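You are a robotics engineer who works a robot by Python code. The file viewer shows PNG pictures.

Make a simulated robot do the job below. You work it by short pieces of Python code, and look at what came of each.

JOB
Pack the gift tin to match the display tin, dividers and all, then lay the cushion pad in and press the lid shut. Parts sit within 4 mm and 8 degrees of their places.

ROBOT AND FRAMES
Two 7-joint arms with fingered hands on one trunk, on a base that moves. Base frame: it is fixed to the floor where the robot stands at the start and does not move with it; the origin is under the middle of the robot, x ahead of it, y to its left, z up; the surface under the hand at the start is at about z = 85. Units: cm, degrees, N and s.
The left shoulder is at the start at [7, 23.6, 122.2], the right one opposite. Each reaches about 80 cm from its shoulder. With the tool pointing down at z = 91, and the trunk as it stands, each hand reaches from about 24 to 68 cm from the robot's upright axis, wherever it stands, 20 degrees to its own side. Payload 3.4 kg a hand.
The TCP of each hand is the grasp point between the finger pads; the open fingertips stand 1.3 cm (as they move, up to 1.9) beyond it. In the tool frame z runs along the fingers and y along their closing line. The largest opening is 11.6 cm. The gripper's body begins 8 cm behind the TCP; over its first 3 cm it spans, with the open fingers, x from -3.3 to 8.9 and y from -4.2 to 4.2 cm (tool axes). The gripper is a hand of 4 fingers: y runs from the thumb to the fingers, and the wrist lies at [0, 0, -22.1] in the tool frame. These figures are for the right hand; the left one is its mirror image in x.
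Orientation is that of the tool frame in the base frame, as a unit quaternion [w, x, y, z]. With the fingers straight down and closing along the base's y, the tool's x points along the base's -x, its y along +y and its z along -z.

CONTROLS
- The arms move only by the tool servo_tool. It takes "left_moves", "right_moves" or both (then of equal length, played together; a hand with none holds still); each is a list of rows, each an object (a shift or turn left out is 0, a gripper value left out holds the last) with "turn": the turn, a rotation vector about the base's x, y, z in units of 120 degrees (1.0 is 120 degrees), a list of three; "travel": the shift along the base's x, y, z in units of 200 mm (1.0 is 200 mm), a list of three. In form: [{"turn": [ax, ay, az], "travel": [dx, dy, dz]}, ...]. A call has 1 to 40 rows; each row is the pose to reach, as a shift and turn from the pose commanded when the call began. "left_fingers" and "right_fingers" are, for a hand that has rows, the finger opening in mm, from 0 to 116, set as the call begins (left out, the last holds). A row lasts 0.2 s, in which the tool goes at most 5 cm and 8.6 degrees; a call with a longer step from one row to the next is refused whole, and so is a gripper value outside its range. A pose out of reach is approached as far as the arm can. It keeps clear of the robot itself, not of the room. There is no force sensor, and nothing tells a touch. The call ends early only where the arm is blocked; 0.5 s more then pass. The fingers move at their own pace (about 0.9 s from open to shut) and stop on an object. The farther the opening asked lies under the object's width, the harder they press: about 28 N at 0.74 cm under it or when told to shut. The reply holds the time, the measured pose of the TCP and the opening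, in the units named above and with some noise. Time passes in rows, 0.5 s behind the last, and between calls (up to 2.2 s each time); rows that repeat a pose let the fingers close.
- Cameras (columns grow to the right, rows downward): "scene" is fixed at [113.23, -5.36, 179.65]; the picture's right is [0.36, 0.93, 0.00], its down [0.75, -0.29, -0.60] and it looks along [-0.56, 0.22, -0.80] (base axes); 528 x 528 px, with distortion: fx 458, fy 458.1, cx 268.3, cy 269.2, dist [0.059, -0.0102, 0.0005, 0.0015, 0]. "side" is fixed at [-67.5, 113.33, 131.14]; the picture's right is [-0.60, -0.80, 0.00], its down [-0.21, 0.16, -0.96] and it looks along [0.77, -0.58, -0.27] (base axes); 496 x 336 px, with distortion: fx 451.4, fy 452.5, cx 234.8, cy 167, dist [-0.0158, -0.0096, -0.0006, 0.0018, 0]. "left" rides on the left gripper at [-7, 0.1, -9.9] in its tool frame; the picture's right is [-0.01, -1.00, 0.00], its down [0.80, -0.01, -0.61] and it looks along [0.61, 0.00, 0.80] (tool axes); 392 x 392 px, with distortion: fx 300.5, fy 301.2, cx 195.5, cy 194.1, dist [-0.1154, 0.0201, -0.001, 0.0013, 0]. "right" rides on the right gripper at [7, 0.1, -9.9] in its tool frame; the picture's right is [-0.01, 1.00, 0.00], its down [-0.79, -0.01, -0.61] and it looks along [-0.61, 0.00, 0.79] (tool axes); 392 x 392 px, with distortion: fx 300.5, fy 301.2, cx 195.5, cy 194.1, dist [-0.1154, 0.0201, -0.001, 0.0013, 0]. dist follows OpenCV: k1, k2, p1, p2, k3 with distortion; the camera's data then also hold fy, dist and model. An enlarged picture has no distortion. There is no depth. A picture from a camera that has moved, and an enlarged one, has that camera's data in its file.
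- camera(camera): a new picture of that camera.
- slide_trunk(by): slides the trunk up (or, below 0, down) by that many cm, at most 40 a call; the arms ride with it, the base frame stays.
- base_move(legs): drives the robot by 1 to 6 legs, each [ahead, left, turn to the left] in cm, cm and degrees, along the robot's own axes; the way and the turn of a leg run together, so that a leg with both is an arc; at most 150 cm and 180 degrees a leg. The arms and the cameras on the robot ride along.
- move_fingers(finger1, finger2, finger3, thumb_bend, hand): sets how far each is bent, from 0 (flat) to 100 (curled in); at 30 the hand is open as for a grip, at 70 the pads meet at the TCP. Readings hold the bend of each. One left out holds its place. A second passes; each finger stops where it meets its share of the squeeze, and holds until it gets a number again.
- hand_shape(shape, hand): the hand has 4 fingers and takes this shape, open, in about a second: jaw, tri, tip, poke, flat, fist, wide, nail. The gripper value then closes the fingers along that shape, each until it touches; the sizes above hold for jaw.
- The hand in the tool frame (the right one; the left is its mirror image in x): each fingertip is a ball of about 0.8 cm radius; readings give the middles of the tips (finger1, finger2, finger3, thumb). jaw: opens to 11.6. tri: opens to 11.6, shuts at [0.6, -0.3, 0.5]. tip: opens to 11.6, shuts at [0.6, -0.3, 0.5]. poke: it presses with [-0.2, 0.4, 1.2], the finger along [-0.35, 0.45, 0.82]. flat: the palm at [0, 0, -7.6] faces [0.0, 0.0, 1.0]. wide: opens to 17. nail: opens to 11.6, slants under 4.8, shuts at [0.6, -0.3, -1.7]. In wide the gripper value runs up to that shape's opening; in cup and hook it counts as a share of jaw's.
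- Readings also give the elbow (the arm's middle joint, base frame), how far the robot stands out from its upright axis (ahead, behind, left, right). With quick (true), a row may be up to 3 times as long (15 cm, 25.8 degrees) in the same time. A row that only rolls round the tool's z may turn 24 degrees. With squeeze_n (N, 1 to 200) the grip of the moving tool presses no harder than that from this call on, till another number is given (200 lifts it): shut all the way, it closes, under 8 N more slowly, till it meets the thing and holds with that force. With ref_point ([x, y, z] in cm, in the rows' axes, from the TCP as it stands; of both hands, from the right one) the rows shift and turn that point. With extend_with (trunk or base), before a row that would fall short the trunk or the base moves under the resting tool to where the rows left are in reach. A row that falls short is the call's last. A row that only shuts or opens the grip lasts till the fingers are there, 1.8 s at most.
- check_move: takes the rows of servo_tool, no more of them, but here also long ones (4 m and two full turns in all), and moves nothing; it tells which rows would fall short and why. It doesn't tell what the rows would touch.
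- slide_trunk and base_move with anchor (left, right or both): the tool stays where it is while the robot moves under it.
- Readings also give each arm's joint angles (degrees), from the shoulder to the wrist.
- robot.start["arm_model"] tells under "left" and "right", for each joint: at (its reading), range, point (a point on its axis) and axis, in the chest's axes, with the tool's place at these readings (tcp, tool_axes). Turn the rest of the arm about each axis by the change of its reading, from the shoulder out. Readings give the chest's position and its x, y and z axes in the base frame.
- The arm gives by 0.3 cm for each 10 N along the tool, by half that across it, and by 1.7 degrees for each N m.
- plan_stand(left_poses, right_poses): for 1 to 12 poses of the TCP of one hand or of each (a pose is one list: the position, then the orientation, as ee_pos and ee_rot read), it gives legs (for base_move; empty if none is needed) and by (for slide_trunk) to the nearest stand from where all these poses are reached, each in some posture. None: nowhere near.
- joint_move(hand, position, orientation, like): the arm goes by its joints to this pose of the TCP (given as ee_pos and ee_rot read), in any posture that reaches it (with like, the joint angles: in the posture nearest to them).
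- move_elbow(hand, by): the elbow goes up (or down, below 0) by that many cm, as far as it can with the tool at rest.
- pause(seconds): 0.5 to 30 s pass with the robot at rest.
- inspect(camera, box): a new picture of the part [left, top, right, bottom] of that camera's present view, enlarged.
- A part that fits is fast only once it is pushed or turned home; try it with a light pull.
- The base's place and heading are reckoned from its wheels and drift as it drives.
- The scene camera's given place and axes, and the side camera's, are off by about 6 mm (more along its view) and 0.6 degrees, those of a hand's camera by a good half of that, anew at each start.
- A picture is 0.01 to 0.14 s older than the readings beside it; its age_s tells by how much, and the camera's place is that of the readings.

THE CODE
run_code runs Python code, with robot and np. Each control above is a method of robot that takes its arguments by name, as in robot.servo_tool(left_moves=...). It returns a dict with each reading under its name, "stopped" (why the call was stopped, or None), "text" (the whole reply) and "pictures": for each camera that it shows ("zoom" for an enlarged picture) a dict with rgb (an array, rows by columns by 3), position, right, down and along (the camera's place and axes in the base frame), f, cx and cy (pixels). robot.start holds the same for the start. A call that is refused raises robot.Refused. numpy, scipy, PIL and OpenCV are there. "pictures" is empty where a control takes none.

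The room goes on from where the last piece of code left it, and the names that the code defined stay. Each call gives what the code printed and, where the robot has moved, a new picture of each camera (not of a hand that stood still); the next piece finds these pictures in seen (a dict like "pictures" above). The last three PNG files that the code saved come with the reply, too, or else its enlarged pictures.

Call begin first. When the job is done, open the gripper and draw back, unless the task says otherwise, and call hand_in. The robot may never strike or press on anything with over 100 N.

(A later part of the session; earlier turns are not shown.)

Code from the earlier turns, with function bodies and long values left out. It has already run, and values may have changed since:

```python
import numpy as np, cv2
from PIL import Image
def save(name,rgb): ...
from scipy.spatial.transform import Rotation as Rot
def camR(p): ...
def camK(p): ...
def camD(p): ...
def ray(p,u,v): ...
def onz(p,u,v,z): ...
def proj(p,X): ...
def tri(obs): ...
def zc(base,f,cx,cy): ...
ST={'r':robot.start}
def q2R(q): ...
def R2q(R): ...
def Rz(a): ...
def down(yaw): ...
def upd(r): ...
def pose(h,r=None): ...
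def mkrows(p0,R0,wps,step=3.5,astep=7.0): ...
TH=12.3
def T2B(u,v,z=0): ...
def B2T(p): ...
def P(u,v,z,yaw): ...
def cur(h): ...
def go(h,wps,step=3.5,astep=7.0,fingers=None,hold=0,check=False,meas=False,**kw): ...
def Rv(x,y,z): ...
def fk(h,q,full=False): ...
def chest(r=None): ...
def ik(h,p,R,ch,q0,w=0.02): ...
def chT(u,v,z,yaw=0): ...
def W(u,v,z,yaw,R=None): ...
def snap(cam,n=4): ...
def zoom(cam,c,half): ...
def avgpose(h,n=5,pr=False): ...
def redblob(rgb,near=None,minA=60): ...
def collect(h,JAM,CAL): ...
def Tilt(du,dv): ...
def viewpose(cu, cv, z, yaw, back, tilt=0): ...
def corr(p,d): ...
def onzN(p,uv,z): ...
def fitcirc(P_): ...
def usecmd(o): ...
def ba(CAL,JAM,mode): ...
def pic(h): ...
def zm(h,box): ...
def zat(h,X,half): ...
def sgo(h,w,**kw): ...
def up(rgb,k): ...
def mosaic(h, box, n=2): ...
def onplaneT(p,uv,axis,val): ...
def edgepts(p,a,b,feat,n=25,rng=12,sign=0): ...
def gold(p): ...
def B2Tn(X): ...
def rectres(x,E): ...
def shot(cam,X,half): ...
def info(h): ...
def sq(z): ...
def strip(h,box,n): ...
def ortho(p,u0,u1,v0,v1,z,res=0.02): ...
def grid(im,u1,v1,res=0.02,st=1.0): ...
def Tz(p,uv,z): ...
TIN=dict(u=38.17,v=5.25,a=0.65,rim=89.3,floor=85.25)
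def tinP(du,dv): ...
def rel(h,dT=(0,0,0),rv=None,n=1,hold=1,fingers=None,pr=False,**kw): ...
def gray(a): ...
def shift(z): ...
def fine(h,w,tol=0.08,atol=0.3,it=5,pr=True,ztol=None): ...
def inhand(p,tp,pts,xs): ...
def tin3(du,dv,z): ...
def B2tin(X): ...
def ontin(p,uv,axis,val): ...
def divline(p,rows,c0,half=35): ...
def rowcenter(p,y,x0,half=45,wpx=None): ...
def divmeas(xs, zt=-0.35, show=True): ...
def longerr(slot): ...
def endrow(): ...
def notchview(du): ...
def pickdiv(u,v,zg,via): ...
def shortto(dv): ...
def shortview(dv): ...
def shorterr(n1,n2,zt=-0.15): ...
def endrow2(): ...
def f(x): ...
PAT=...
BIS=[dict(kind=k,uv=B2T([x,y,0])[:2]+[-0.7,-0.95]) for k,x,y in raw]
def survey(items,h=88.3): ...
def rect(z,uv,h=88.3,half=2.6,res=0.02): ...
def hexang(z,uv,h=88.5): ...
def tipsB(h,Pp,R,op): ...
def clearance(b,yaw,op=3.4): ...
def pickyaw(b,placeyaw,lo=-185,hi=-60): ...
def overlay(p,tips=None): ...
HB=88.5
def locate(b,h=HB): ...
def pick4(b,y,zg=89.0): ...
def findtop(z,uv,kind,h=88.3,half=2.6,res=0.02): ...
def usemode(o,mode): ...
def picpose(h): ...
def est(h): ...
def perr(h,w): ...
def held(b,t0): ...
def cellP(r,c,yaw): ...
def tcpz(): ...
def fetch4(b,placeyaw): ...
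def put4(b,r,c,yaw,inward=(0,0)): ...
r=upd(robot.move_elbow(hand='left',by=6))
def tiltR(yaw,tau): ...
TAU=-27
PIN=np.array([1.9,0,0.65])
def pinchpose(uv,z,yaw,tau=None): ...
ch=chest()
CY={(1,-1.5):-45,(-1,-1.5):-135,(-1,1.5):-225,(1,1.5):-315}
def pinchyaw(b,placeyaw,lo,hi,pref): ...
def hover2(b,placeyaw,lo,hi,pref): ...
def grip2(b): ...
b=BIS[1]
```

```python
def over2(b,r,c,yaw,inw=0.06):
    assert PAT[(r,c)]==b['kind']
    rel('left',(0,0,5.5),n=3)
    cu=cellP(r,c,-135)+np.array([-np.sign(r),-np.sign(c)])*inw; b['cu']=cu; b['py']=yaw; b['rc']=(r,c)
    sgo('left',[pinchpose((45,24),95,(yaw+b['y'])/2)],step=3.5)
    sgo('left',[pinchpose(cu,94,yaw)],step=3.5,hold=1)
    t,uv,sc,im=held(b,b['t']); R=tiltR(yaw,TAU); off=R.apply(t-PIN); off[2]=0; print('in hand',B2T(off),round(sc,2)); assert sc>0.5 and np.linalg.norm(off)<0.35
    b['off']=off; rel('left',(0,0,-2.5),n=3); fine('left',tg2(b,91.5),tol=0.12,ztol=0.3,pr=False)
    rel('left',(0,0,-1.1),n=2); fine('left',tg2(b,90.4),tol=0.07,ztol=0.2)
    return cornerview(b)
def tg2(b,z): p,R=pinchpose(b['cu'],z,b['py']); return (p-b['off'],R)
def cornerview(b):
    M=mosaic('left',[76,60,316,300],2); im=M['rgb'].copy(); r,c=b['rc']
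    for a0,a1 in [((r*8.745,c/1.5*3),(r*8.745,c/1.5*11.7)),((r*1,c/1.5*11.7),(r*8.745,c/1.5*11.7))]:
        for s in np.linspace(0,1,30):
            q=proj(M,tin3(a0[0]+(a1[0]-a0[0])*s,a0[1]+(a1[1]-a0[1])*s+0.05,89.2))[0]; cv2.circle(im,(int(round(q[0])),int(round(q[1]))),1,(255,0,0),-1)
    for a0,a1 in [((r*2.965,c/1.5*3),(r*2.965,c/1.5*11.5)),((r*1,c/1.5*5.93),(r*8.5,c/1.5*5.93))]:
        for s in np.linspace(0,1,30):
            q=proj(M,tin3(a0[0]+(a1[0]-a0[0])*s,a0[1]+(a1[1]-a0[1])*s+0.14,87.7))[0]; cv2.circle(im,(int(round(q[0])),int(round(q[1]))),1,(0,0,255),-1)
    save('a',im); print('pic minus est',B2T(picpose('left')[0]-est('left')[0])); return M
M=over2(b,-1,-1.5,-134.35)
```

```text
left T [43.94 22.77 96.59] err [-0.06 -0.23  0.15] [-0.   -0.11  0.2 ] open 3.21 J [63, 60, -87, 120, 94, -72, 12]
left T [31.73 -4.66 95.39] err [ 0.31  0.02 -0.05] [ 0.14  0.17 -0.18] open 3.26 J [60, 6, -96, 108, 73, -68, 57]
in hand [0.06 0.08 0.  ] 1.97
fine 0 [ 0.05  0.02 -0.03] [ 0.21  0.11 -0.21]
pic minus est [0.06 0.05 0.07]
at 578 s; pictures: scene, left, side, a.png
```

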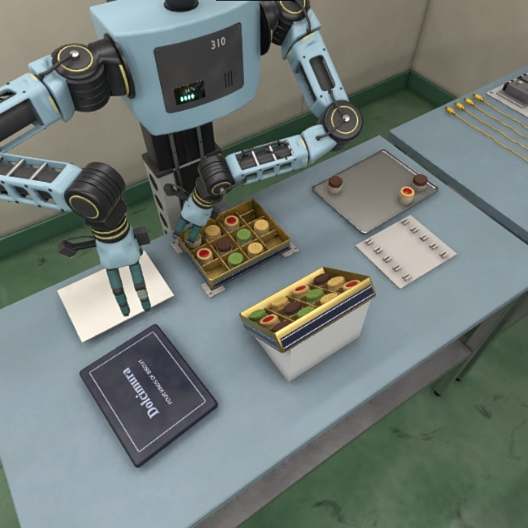

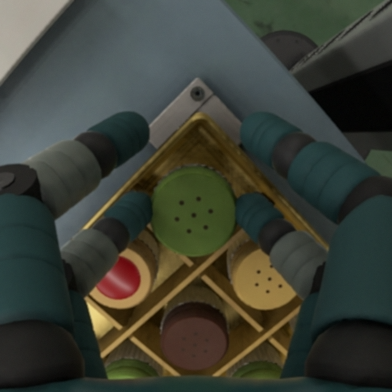

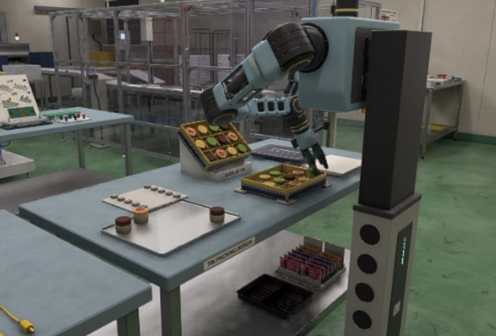

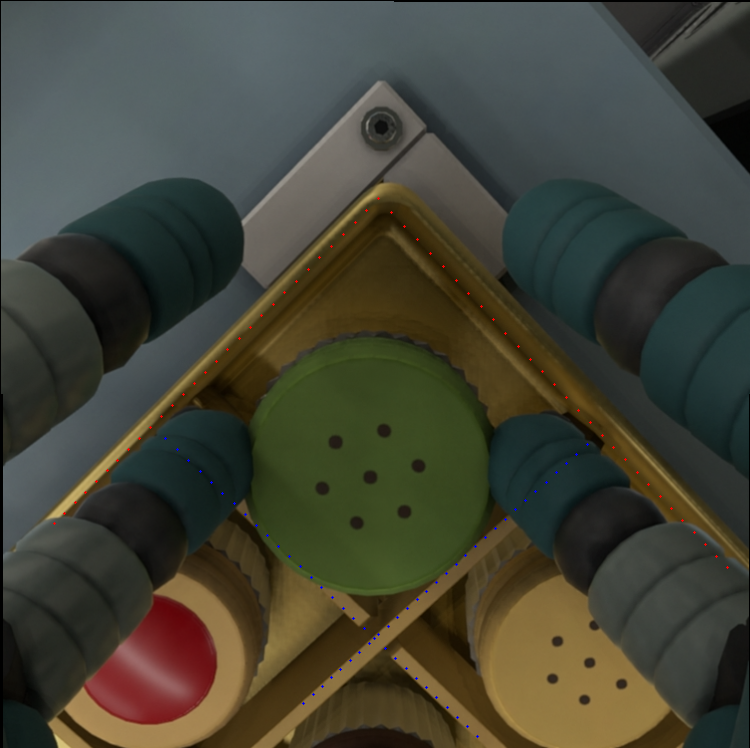

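```python
def down2(b):
    R=tiltR(b['py'],TAU); zp=HB-R.apply(b['t']-PIN)[2]+0.1
    rel('left',(0,0,-1.1),n=4); print('mid',perr('left',tg2(b,89.3))[0]); fine('left',tg2(b,89.3),tol=0.1,ztol=0.25,it=3,pr=False)
    rel('left',(0,0,zp-89.3),n=4); print('at floor',perr('left',tg2(b,zp))[0]); fine('left',tg2(b,zp),tol=0.13,ztol=0.1,it=2,pr=False)
    t0,uv,sc,im0=held(b,b['t']); c0=pic('left')['rgb']
    rel('left',fingers=41,hold=4); t1,uv1,sc,im1=held(b,b['t']); print('release',B2T(R.apply(t0-PIN)),B2T(R.apply(t1-PIN)),ST['r']['left_opening']); c1=pic('left')['rgb']
    save('c',np.hstack([up(c0,2)[180:620,100:684],up(c1,2)[180:620,100:684]]))
    rel('left',(0,0,1.5),n=4); rel('left',(0,0,3.5),n=2)
    b['done']=b['rc']; b['uv']=b['cu'].copy(); uv,sc,im=locate(b); print('placed err',uv-cellP(*b['rc'],-135),round(sc,2)); b['uv']=uv
    return cornerview(b)
M=down2(b)
```

```text
mid [ 0.09 -0.01 -0.08]
at floor [ 0.05  0.09 -0.08]
release [0.1  0.06 0.32] [0.14 0.12 0.31] 3.91
placed err [0.7  0.68] 1.57
pic minus est [0.02 0.03 0.03]
at 585 s; pictures: scene, left, side, c.png, a.png
```

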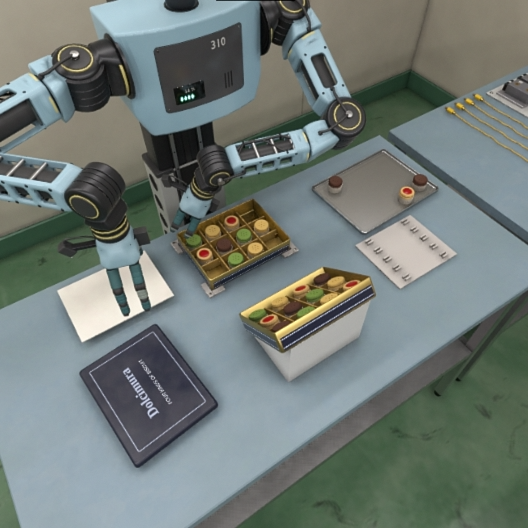

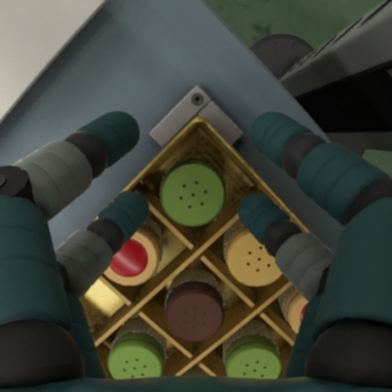

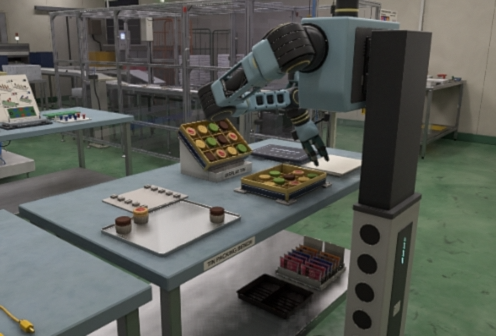

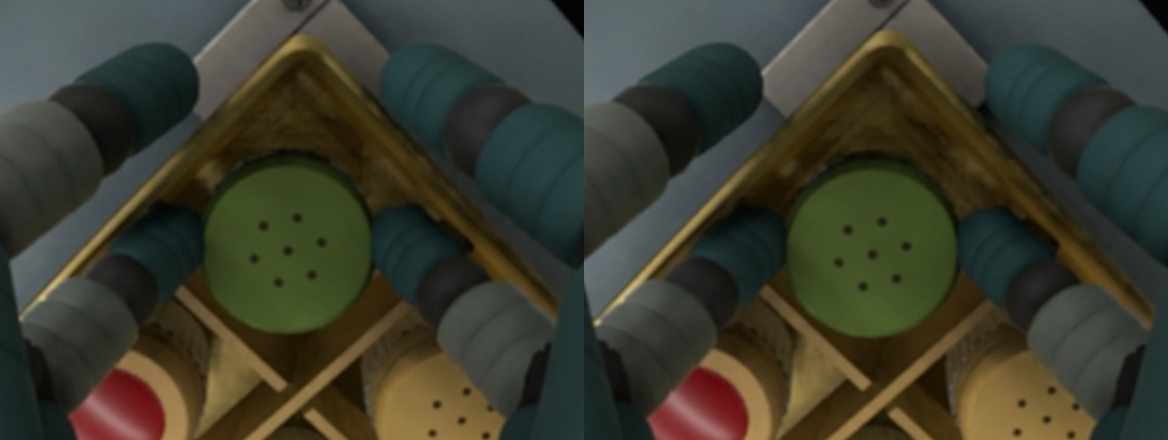

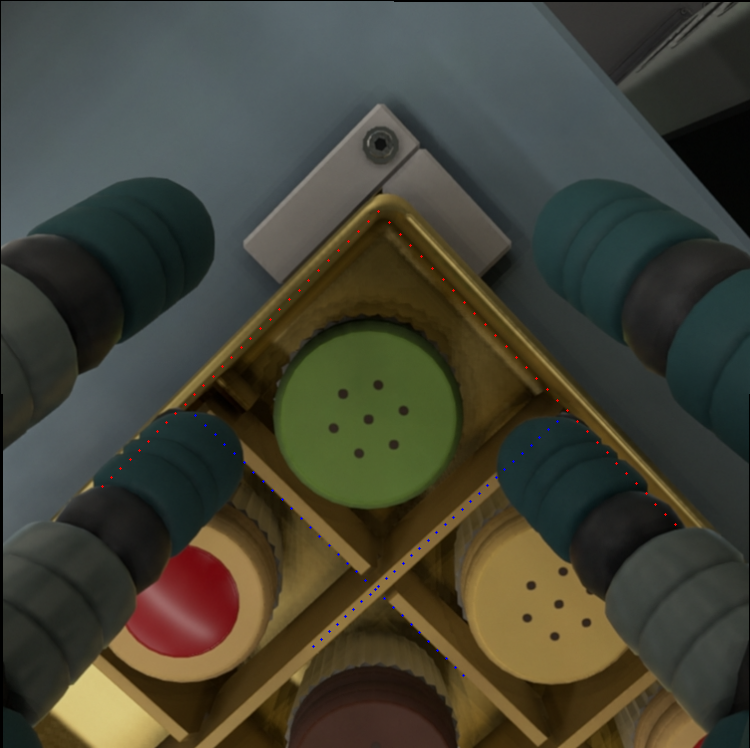

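```python
print(ontin(M,(368,419),2,88.5),'crossing',ontin(M,(377,585),2,87.7))
for h in (88.3,88.5,88.8):
    z=zat('left',T2B(*cellP(-1,-1.5,-135),h),50); uv,sc,im=findtop(z,cellP(-1,-1.5,-135),'green',h); print(h,uv-cellP(-1,-1.5,-135),sc)
save('a',up(im,2))
Z1=mosaic('scene',[168,190,304,300],2); save('c',Z1['rgb'])
save('b',up(shot('side',tin3(-5.9,-8.9,89),18)['rgb'],2))
```

```text
[-5.69 -8.8  88.5 ] crossing [-3.07 -5.82 87.7 ]
88.3 [0.26 0.1 ] 1.981822
88.5 [0.22 0.06] 1.9651841
88.8 [0.18 0.02] 1.9256092
at 585 s; pictures: a.png, c.png, b.png
```

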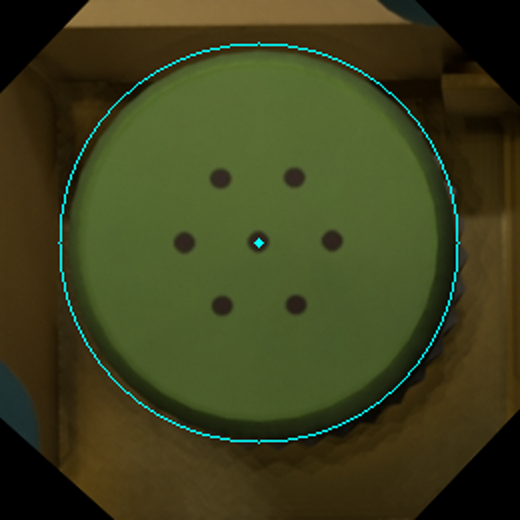

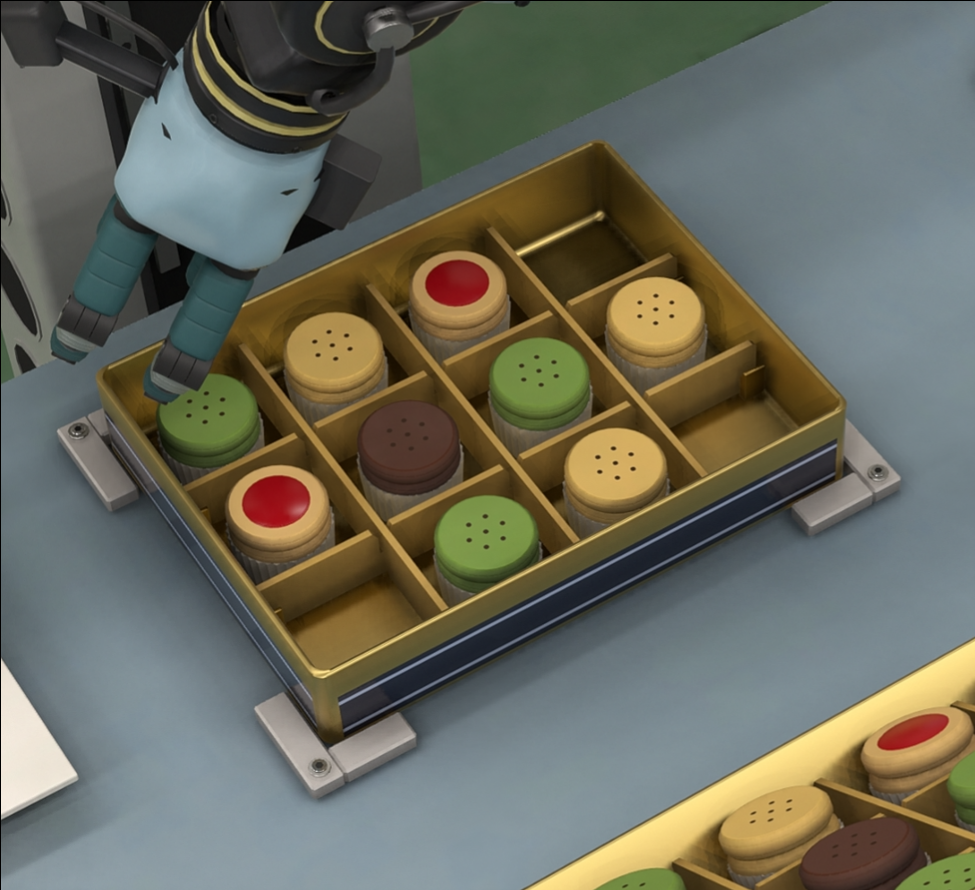

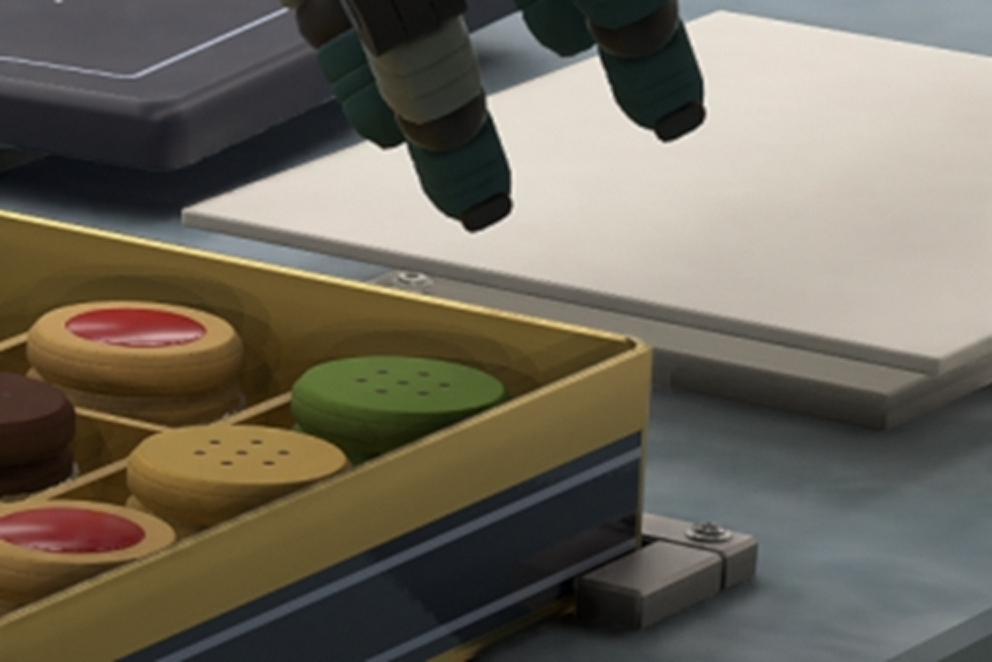

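```python
b['uv']=cellP(-1,-1.5,-135)+[0.22,0.06]
PIN=np.array([1.9,0,0.65])+Rot.from_euler('y',-TAU,degrees=True).apply([-0.28,0,0.05])
print(PIN,B2T(tiltR(-135,TAU).apply(PIN-[1.9,0,0.65])))
b=BIS[0]; hover2(b,-224.35,-215,-110,-170); grip2(b)
```

```text
[1.67 0.   0.82] [-0.2  -0.2  -0.05]
yaw -184.0 clear 9
left T [43.62 26.26 96.56] err [0.   0.17 0.36] [-0.11 -0.07  0.15] open 4.98 J [75, 55, -98, 124, 84, -84, -24]
left T [34.42 41.43 92.55] err [ 0.24 -0.04  0.06] [-0.08  0.12 -0.26] open 4.98 J [67, 83, -103, 126, 84, -83, -49]
seen [35.15 41.5 ] [35.31 41.44] 1.95
fine 2 [-0.06  0.04  0.05] [ 0.13 -0.18 -0.11]
before [0.9  0.88 0.3 ]
jaw 3.4 [59.0, 58.0, 57.0, 58.0] [[-1.9, 2.33, 0.36], [1.95, 2.66, 0.51], [1.91, -2.66, 0.51], [-1.96, -2.4, 0.45]]
held [0.86 0.9  0.3 ] [0.9 0.8 0.3] 0.33
jaw 3.33 [59.0, 58.0, 58.0, 58.0] [[-1.9, 2.33, 0.36], [1.95, 2.66, 0.51], [1.91, -2.66, 0.51], [-1.96, -2.4, 0.45]]
at 600 s; pictures: scene, left, side, a.png, b.png
```

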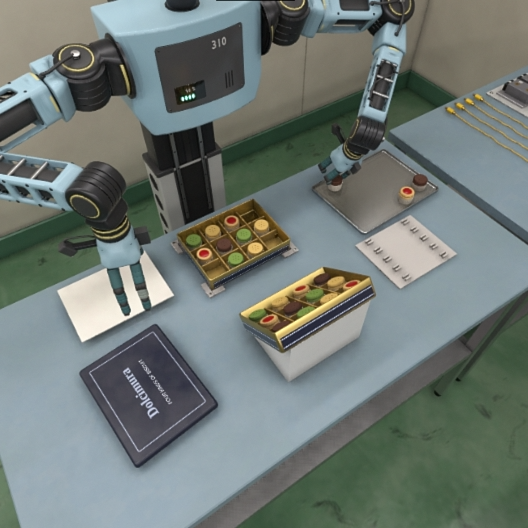

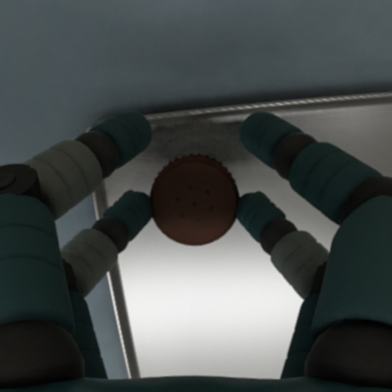

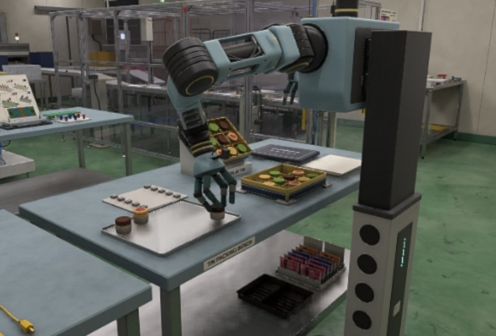

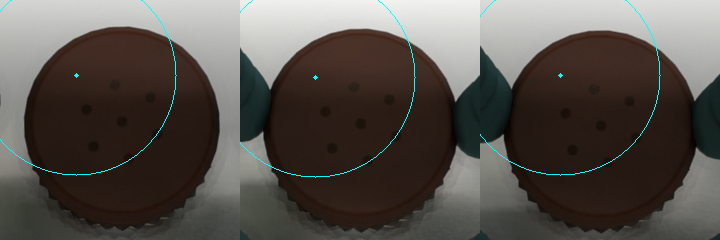

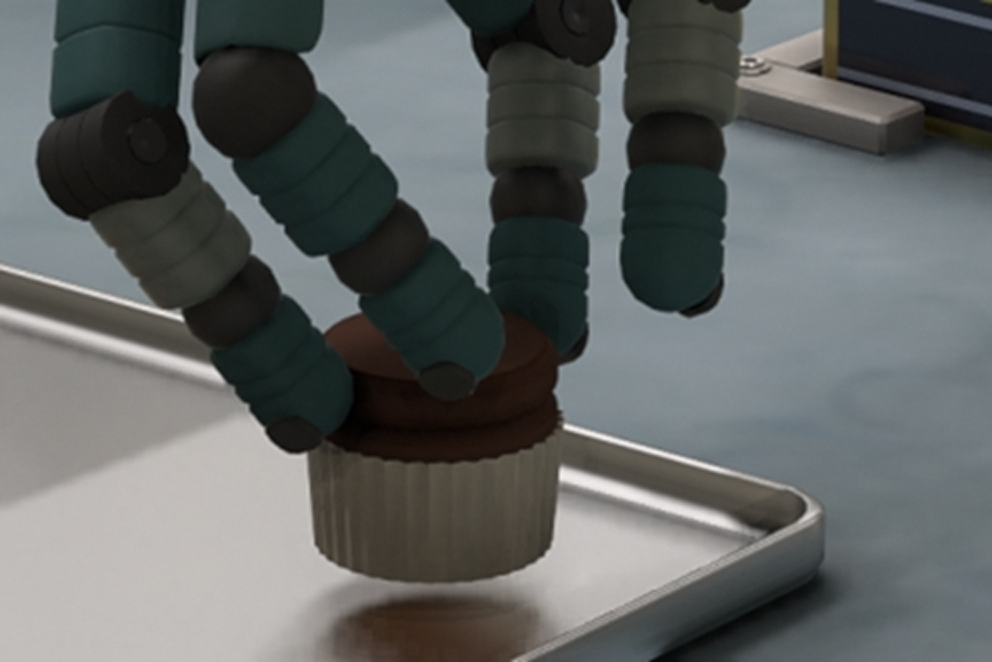

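```python
_findtop=findtop
def findtop(z,uv,kind,h=88.3,half=2.6,res=0.02):
    if kind!='choc': return _findtop(z,uv,kind,h,half,res)
    im=rect(z,uv,h,half,res); a=im.astype(np.float32); n=im.shape[0]
    fs=[np.log((a[...,0]+5)/(a[...,1]+5)),np.log(a[...,0]+5)]
    ds=[np.clip(cv2.GaussianBlur(g,(0,0),0.16/res)-cv2.GaussianBlur(g,(0,0),0.06/res),-0.06,0.06) for g in fs]
    d=np.maximum(ds[0],ds[1]); best=(-1,None); m0=int((half-0.7)/res)
    for ang in np.arange(0,60,2):
        st=np.array([d]+[cv2.warpAffine(d,np.float32([[1,0,-0.76/res*np.cos(t)],[0,1,-0.76/res*np.sin(t)]]),(n,n)) for t in np.radians(ang+60*np.arange(6))])
        m=np.sort(st,0)[2]+st.mean(0); m[:m0]=m[-m0:]=-1; m[:,:m0]=m[:,-m0:]=-1
        m=cv2.GaussianBlur(m,(0,0),1.5); k=np.unravel_index(m.argmax(),m.shape)
        if m[k]>best[0]: best=(m[k],k)
    c=np.array([best[1][1],best[1][0]],float); im=im.copy()
    cv2.circle(im,(int(c[0]),int(c[1])),int(2.0/res),(0,255,255),1); cv2.circle(im,(int(c[0]),int(c[1])),2,(0,255,255),-1)
    return np.array([uv[0]+half-c[1]*res,uv[1]+half-c[0]*res]),best[0]/0.06,im
t,uv,sc,im=held(b,b['t']); print(B2T(pose('left')[1].apply(t-PIN)),sc); save('b',up(im,2))
M=over2(b,-1,1.5,-224.35,inw=0.0)
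```

```text
[-0.1 -0.   0.3] 1.9984803
left T [43.98 24.48 96.47] err [-0.01  0.02 -0.02] [0.23 0.07 0.02] open 3.37 J [75, 39, -99, 109, 93, -95, -42]
left T [31.34 14.84 95.32] err [ 0.02 -0.07 -0.17] [-0.01 -0.08  0.31] open 3.34 J [70, 16, -104, 119, 87, -95, -27]
in hand [-0.12  0.06  0.  ] 1.98
fine 3 [ 0.   -0.03  0.04] [ 0.13 -0.08  0.18]
pic minus est [-0.04  0.12  0.04]
at 610 s; pictures: scene, left, side, b.png, a.png
```

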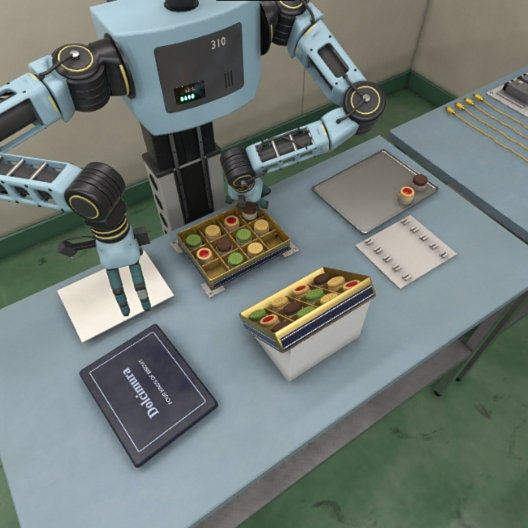

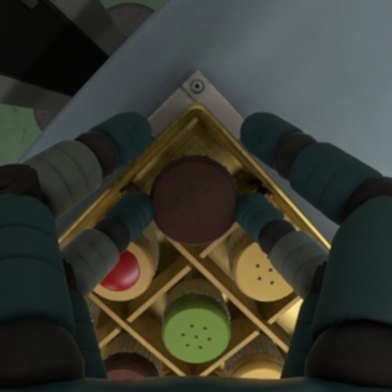

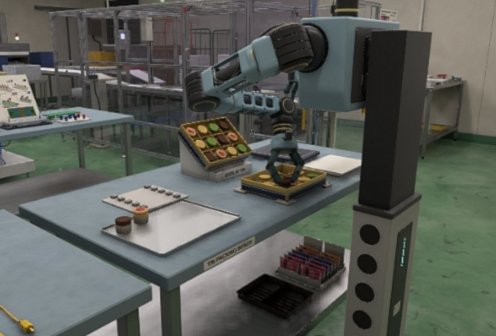

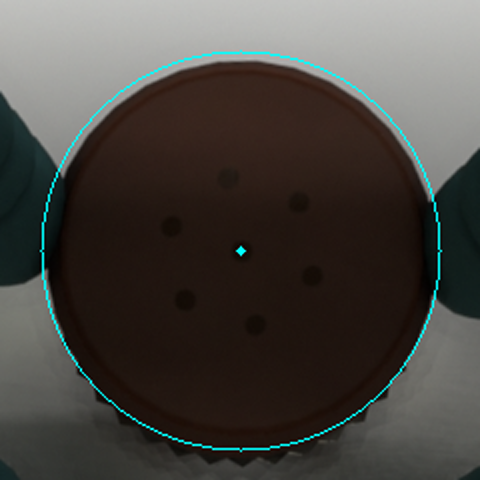

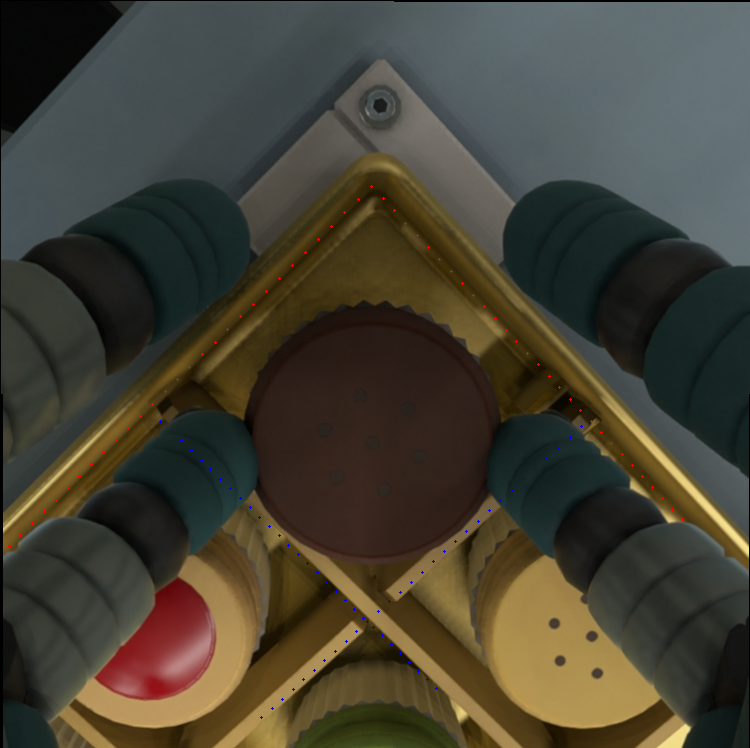

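```python
def rimoff(M,r,c):
    sv=np.sign(c); g=gold(M); out=[]
    for ax,(a0,a1) in enumerate([((r*9.03,sv*11.0),(r*9.03,sv*9.0)),((r*8.1,sv*11.965),(r*6.1,sv*11.965))]):
        a,bb=proj(M,[tin3(*a0,89.2),tin3(*a1,89.2)]); pts=edgepts(M,a,bb,g,n=15,rng=24)
        X=np.array([ontin(M,q,2,89.2) for q in pts])[:,ax]; out.append(np.median(X)-a0[ax]); 
        if np.std(X)>0.06: print('noisy edge',X)
    return np.array(out)
def relerr(b):
    r,c=b['rc']; M=mosaic('left',[76,60,316,300],2); o=rimoff(M,r,c)
    t,uv,sc,im=held(b,b['t']); d=B2tin(T2B(*uv,88.5))[:2]-o-[r*5.93,c*5.935]; print('rim offset',o,'biscuit from its place',d,round(sc,2)); return d
def centre(b,want=(0,0)):
    d=relerr(b)-want; e=perr('left',tg2(b,90.4))[0][:2]
    b['cu']=b['cu']+e-d   # aim, in the frame of the averaged pose
    print('aim shift',e-d)
    if abs(d).max()>0.08: fine('left',tg2(b,90.4),tol=0.07,ztol=0.25); relerr(b)
centre(b)
```

```text
rim offset [-0.22  0.38] biscuit from its place [ 0.21 -0.21] 1.97
aim shift [-0.21  0.19]
fine 1 [0.05 0.06 0.01] [ 0.04 -0.1   0.08]
rim offset [-0.19  0.34] biscuit from its place [ 0.03 -0.03] 1.97
at 611 s; pictures: scene, side, 1771_zoom.png, 1772_zoom.png, 1775_zoom.png
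```

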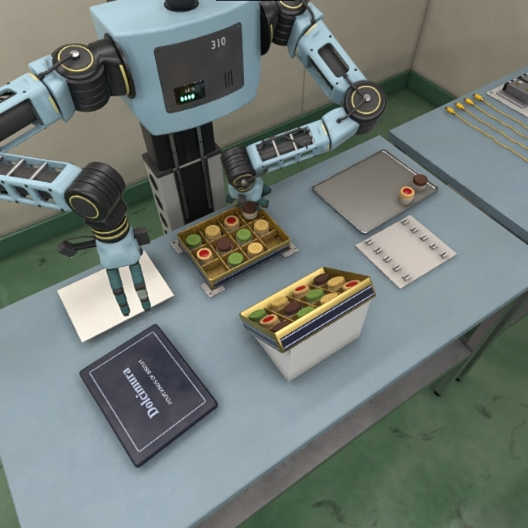

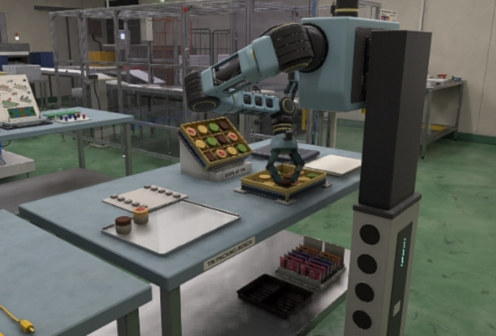

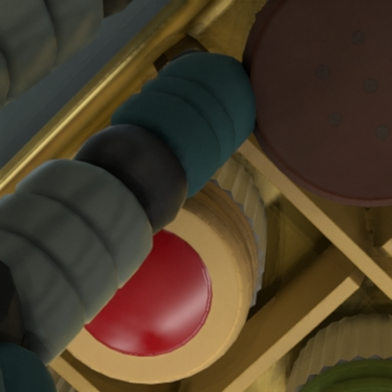

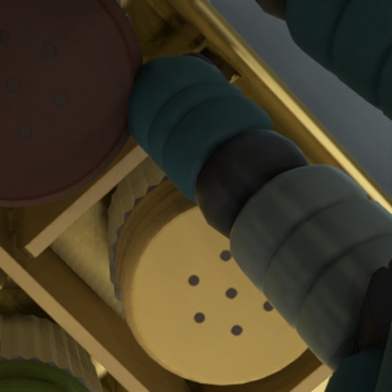

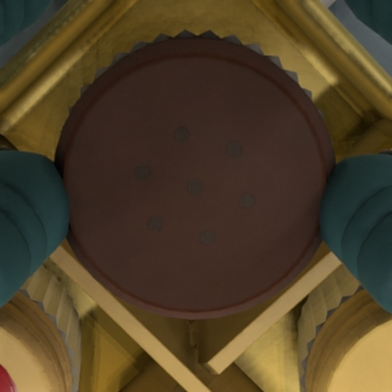

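```python
def down2(b,dz=0.17):
    R=tiltR(b['py'],TAU); zp=HB-R.apply(b['t']-PIN)[2]+dz
    rel('left',(0,0,-1.1),n=4); print('mid',perr('left',tg2(b,89.3))[0]); fine('left',tg2(b,89.3),tol=0.1,ztol=0.25,it=3,pr=False)
    rel('left',(0,0,zp-89.3),n=4); print('at floor',perr('left',tg2(b,zp))[0]); fine('left',tg2(b,zp),tol=0.13,ztol=0.1,it=2,pr=False)
    t0,uv,sc,im0=held(b,b['t']); c0=zm('left',[96,130,296,280])['rgb']
    rel('left',fingers=43,hold=4); t1,uv1,sc,im1=held(b,b['t']); print('release',B2T(R.apply(t0-PIN)),B2T(R.apply(t1-PIN))); info('left'); c1=zm('left',[96,130,296,280])['rgb']
    cs=[c0,c1]
    for d in (0.4,0.5):
        rel('left',(0,0,d),n=2); cs.append(zm('left',[96,130,296,280])['rgb'])
    save('c',np.hstack(cs))
    rel('left',(0,0,1.0),n=2); rel('left',(0,0,2.5),n=2,hold=3)
    b['done']=b['rc']; b['uv']=b['cu'].copy(); uv,sc,im=locate(b); b['uv']=uv
    M=cornerview(b); o=rimoff(M,*b['rc']); print('placed err',B2tin(T2B(*uv,88.5))[:2]-o-[b['rc'][0]*5.93,b['rc'][1]*5.935],round(sc,2))
b['cu']=b['cu']+[0.06,-0.04]
down2(b)
```

```text
mid [-0.05  0.04 -0.03]
at floor [-0.08 -0.08  0.06]
release [-0.12  0.06  0.3 ] [-0.12  0.06  0.3 ]
jaw 4.12 [55.0, 57.0, 58.0, 55.0] [[-1.92, 2.97, 0.35], [1.87, 2.72, 0.32], [1.88, -2.55, 0.32], [-1.85, -2.92, 0.35]]
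pic minus est [-0.02 -0.    0.02]
noisy edge [-9.21 -9.21 -9.22 -9.21 -9.21 -9.45 -9.22 -9.38 -9.22 -9.22 -9.44 -9.21 -9.21 -9.19 -9.19]
placed err [ 0.08 -0.05] 1.98
at 619 s; pictures: scene, left, side, c.png, a.png
```

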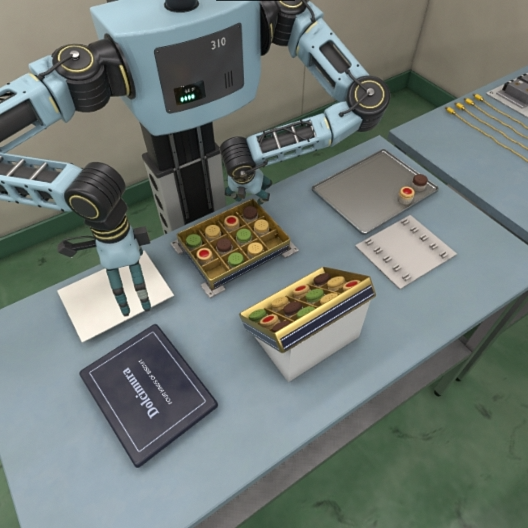

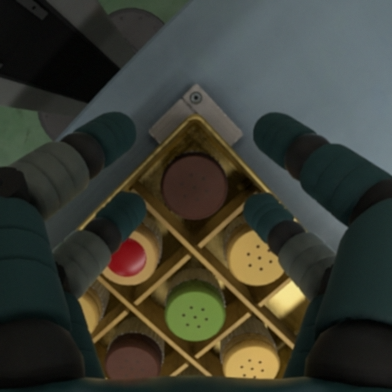

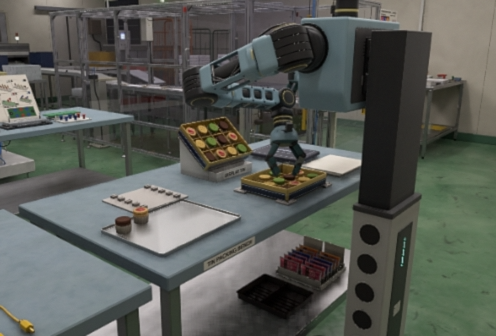

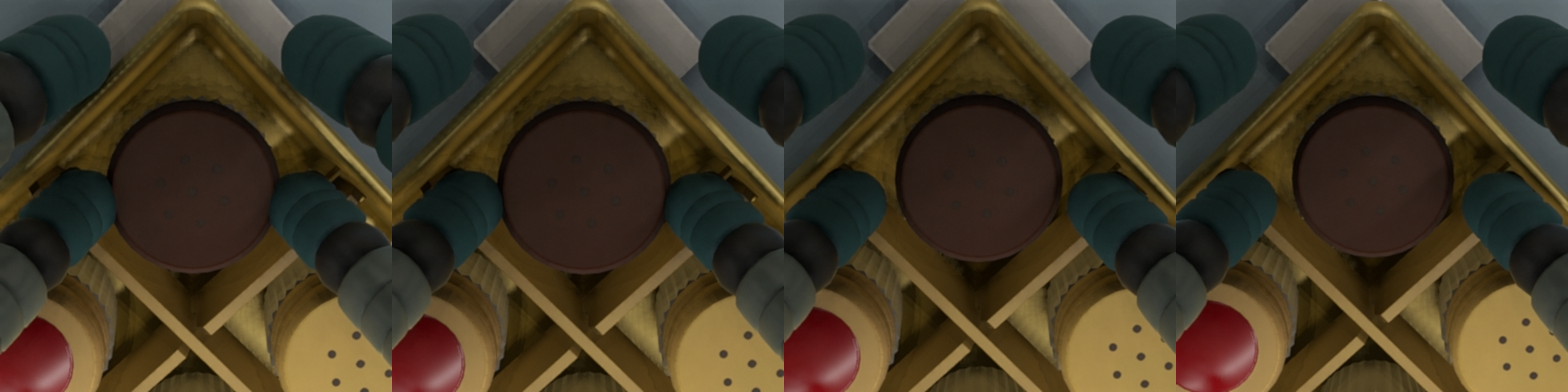

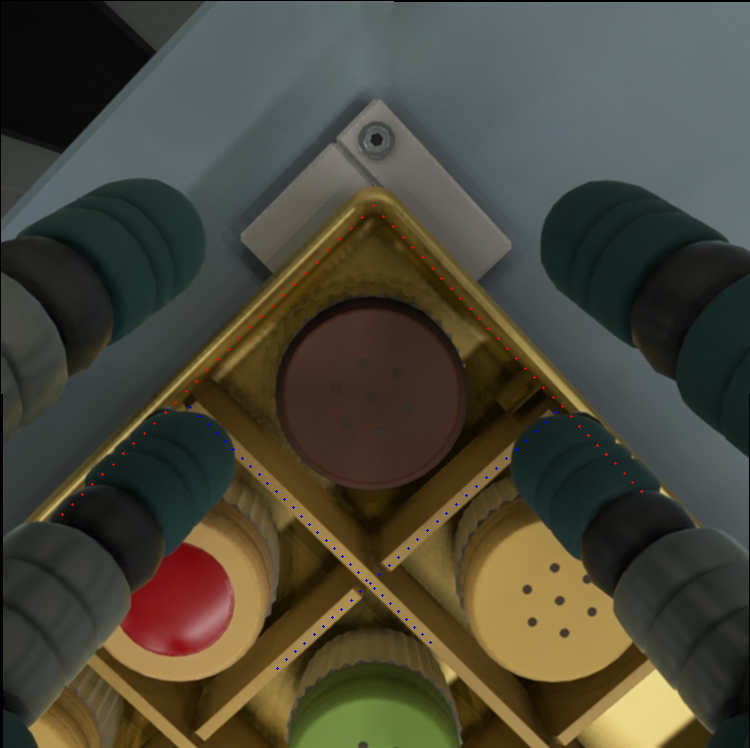

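```python
PIN=np.array([1.9,0,0.65])+Rot.from_euler('y',-TAU,degrees=True).apply([-0.15,0,0.12])
b=BIS[5]; hover2(b,-44.35,-135,-60,-90); grip2(b)
```

```text
yaw -100.0 clear 3.9092656263233416
left T [44.76 24.46 96.28] err [0.03 0.01 0.04] [-0.14  0.26 -0.13] open 4.99 J [67, 66, -93, 132, 75, -67, 57]
left T [47.94 60.87 92.29] err [-0.01 -0.21 -0.27] [ 0.11 -0.1  -0.28] open 4.99 J [57, 83, -88, 66, 124, -75, -38]
seen [48.21 62.15] [48.21 62.31] 2.0
fine 4 [ 0.05  0.06 -0.02] [-0.02  0.2  -0.12]
before [ 0.06 -0.12  0.37]
jaw 3.26 [59.0, 58.0, 58.0, 59.0] [[-1.9, 2.43, 0.46], [1.88, 2.63, 0.5], [1.95, -2.58, 0.56], [-1.89, -2.41, 0.57]]
held [-0.02 -0.14  0.37] [-0.02 -0.12  0.37] 2.0
jaw 3.32 [59.0, 58.0, 58.0, 59.0] [[-1.9, 2.43, 0.46], [1.88, 2.63, 0.5], [1.95, -2.58, 0.56], [-1.89, -2.41, 0.57]]
at 636 s; pictures: scene, left, side, a.png, b.png
```

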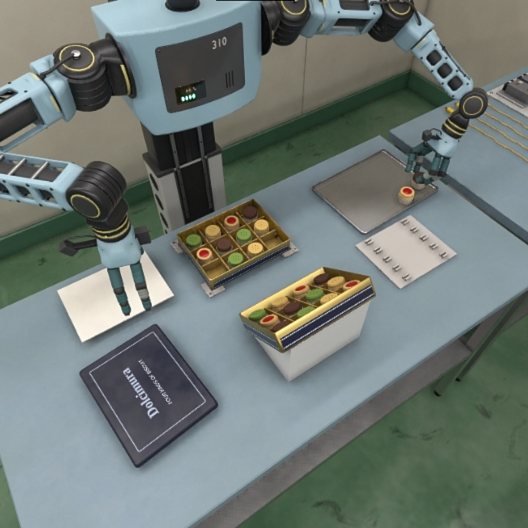

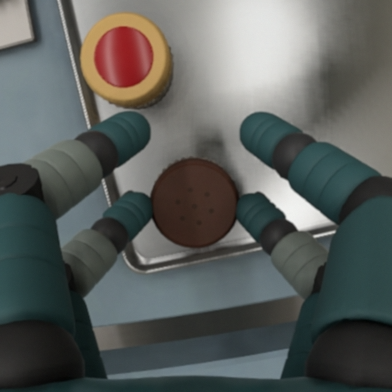

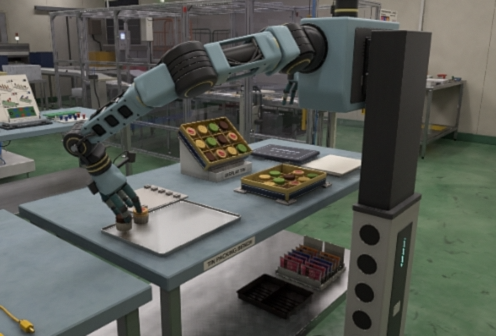

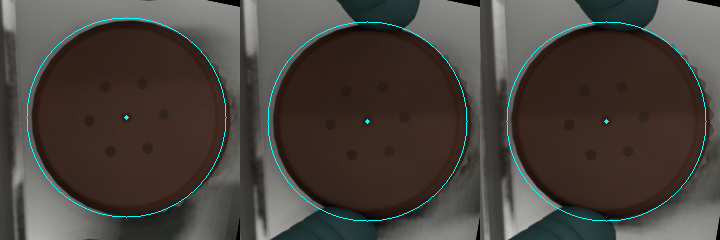

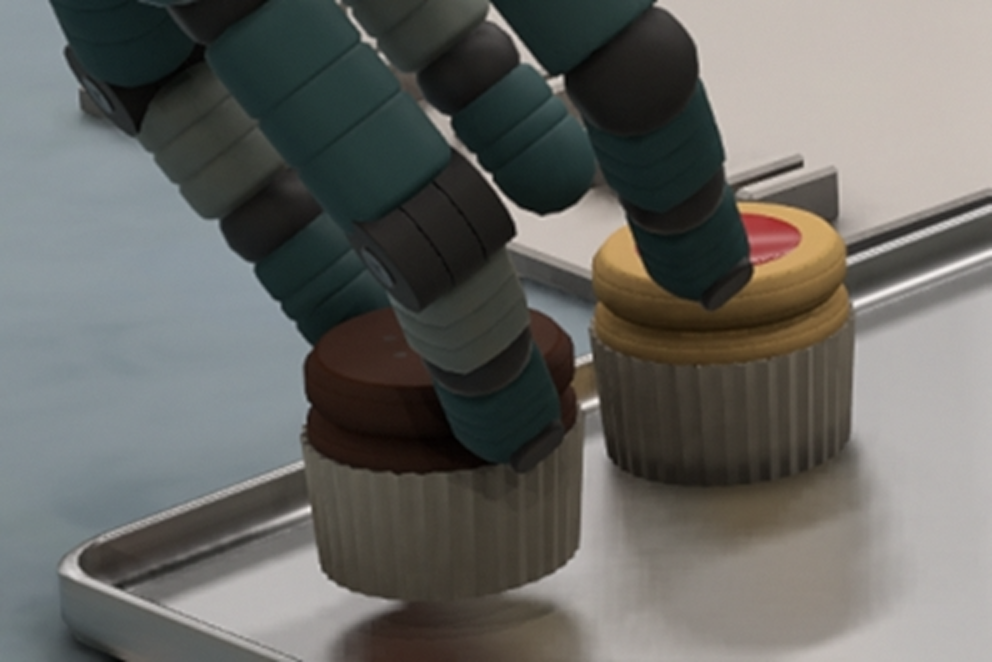

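```python
M=over2(b,1,-1.5,-44.35,inw=0.0); print(B2T(ST['r']['left_elbow']))
centre(b,want=np.array([-0.05,0.05]))
M=cornerview(b)
```

```text
left T [45.68 22.95 96.67] err [0.26 0.19 0.11] [0.01 0.2  0.17] open 3.3 J [60, 74, -91, 138, 66, -50, 83]
left T [45.23 -4.34 95.82] err [0.12 0.1  0.26] [ 0.1  -0.09  0.21] open 3.29 J [50, 7, -88, 110, 28, -84, 145]
in hand [ 0.1  -0.08  0.  ] 2.0
fine 0 [-0.05 -0.04 -0.06] [0.14 0.01 0.11]
pic minus est [ 0.06 -0.02  0.03]
[ 39.68  32.9  111.09]
rim offset [ 0.07 -0.01] biscuit from its place [-0.04 -0.  ] 2.0
aim shift [-0.06  0.01]
pic minus est [ 0.06 -0.02  0.03]
at 647 s; pictures: scene, left, side, a.png
```

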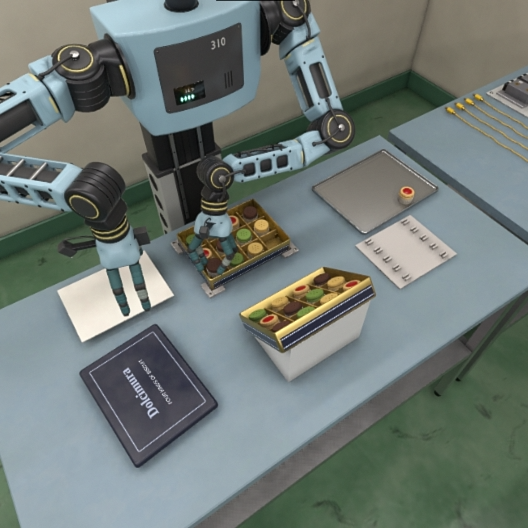

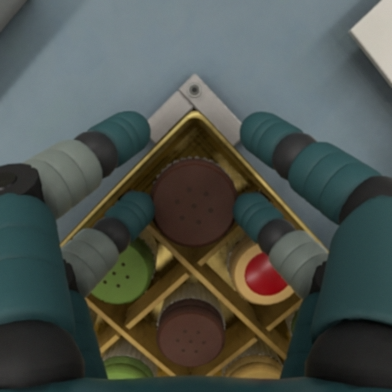

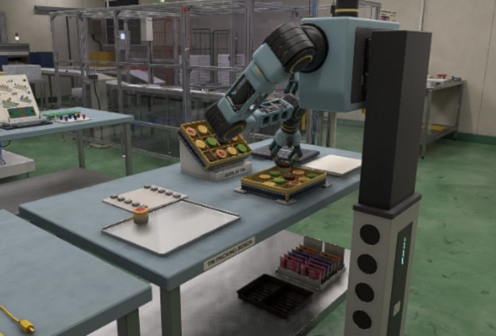

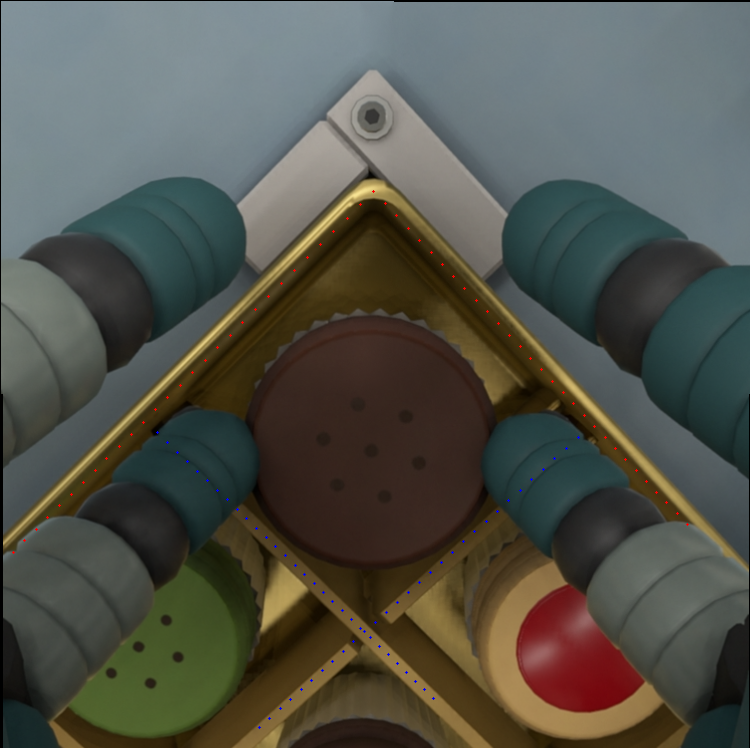

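```python
down2(b,dz=0.25)
import shutil; shutil.copy('c.png','d.png')
b=BIS[11]
y=-215; b['y']=y
here=B2T(cur('left')[0])
sgo('left',[(T2B(here[0],here[1],96.5),None),pinchpose((45,20),95,-120,-14)],fingers=50,step=4)
sgo('left',[pinchpose((47,38),95,-190,-20),pinchpose(b['uv'],94,y),pinchpose(b['uv'],91,y)],hold=1)
grip2(b); save('d',np.array(Image.open('c.png')))
```

```text
mid [-0.04 -0.17 -0.11]
at floor [-0.01 -0.08 -0.02]
release [ 0.1  -0.08  0.37] [ 0.08 -0.06  0.37]
jaw 4.06 [55.0, 58.0, 58.0, 55.0] [[-1.9, 2.95, 0.53], [1.94, 2.55, 0.36], [1.91, -2.58, 0.43], [-1.92, -2.9, 0.49]]
pic minus est [-0.06 -0.03  0.04]
placed err [-0.22  0.07] 2.0
left T [44.2  18.75 96.2 ] err [-0.04  0.11 -0.04] [-0.14 -0.01  0.08] open 4.96 J [66, 51, -91, 127, 76, -73, 46]
left T [49.05 56.   92.54] err [ 0.02  0.01 -0.02] [0.02 0.02 0.03] open 4.96 J [69, 71, -96, 90, 76, -90, -102]
seen None [50.06 55.27] 0
fine 5 [0.05 0.02 0.05] [ 0.03 -0.09 -0.02]
before [-0.11  0.06  0.3 ]
jaw 3.36 [59.0, 58.0, 57.0, 59.0] [[-1.9, 2.4, 0.46], [1.83, 2.64, 0.45], [1.89, -2.57, 0.56], [-1.92, -2.42, 0.35]]
held [-0.08  0.08  0.3 ] [-0.09  0.03  0.3 ] 1.0
jaw 3.4 [59.0, 58.0, 58.0, 59.0] [[-1.9, 2.4, 0.46], [1.83, 2.64, 0.45], [1.89, -2.57, 0.56], [-1.92, -2.42, 0.35]]
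at 674 s; pictures: scene, left, side, a.png, b.png, d.png
```

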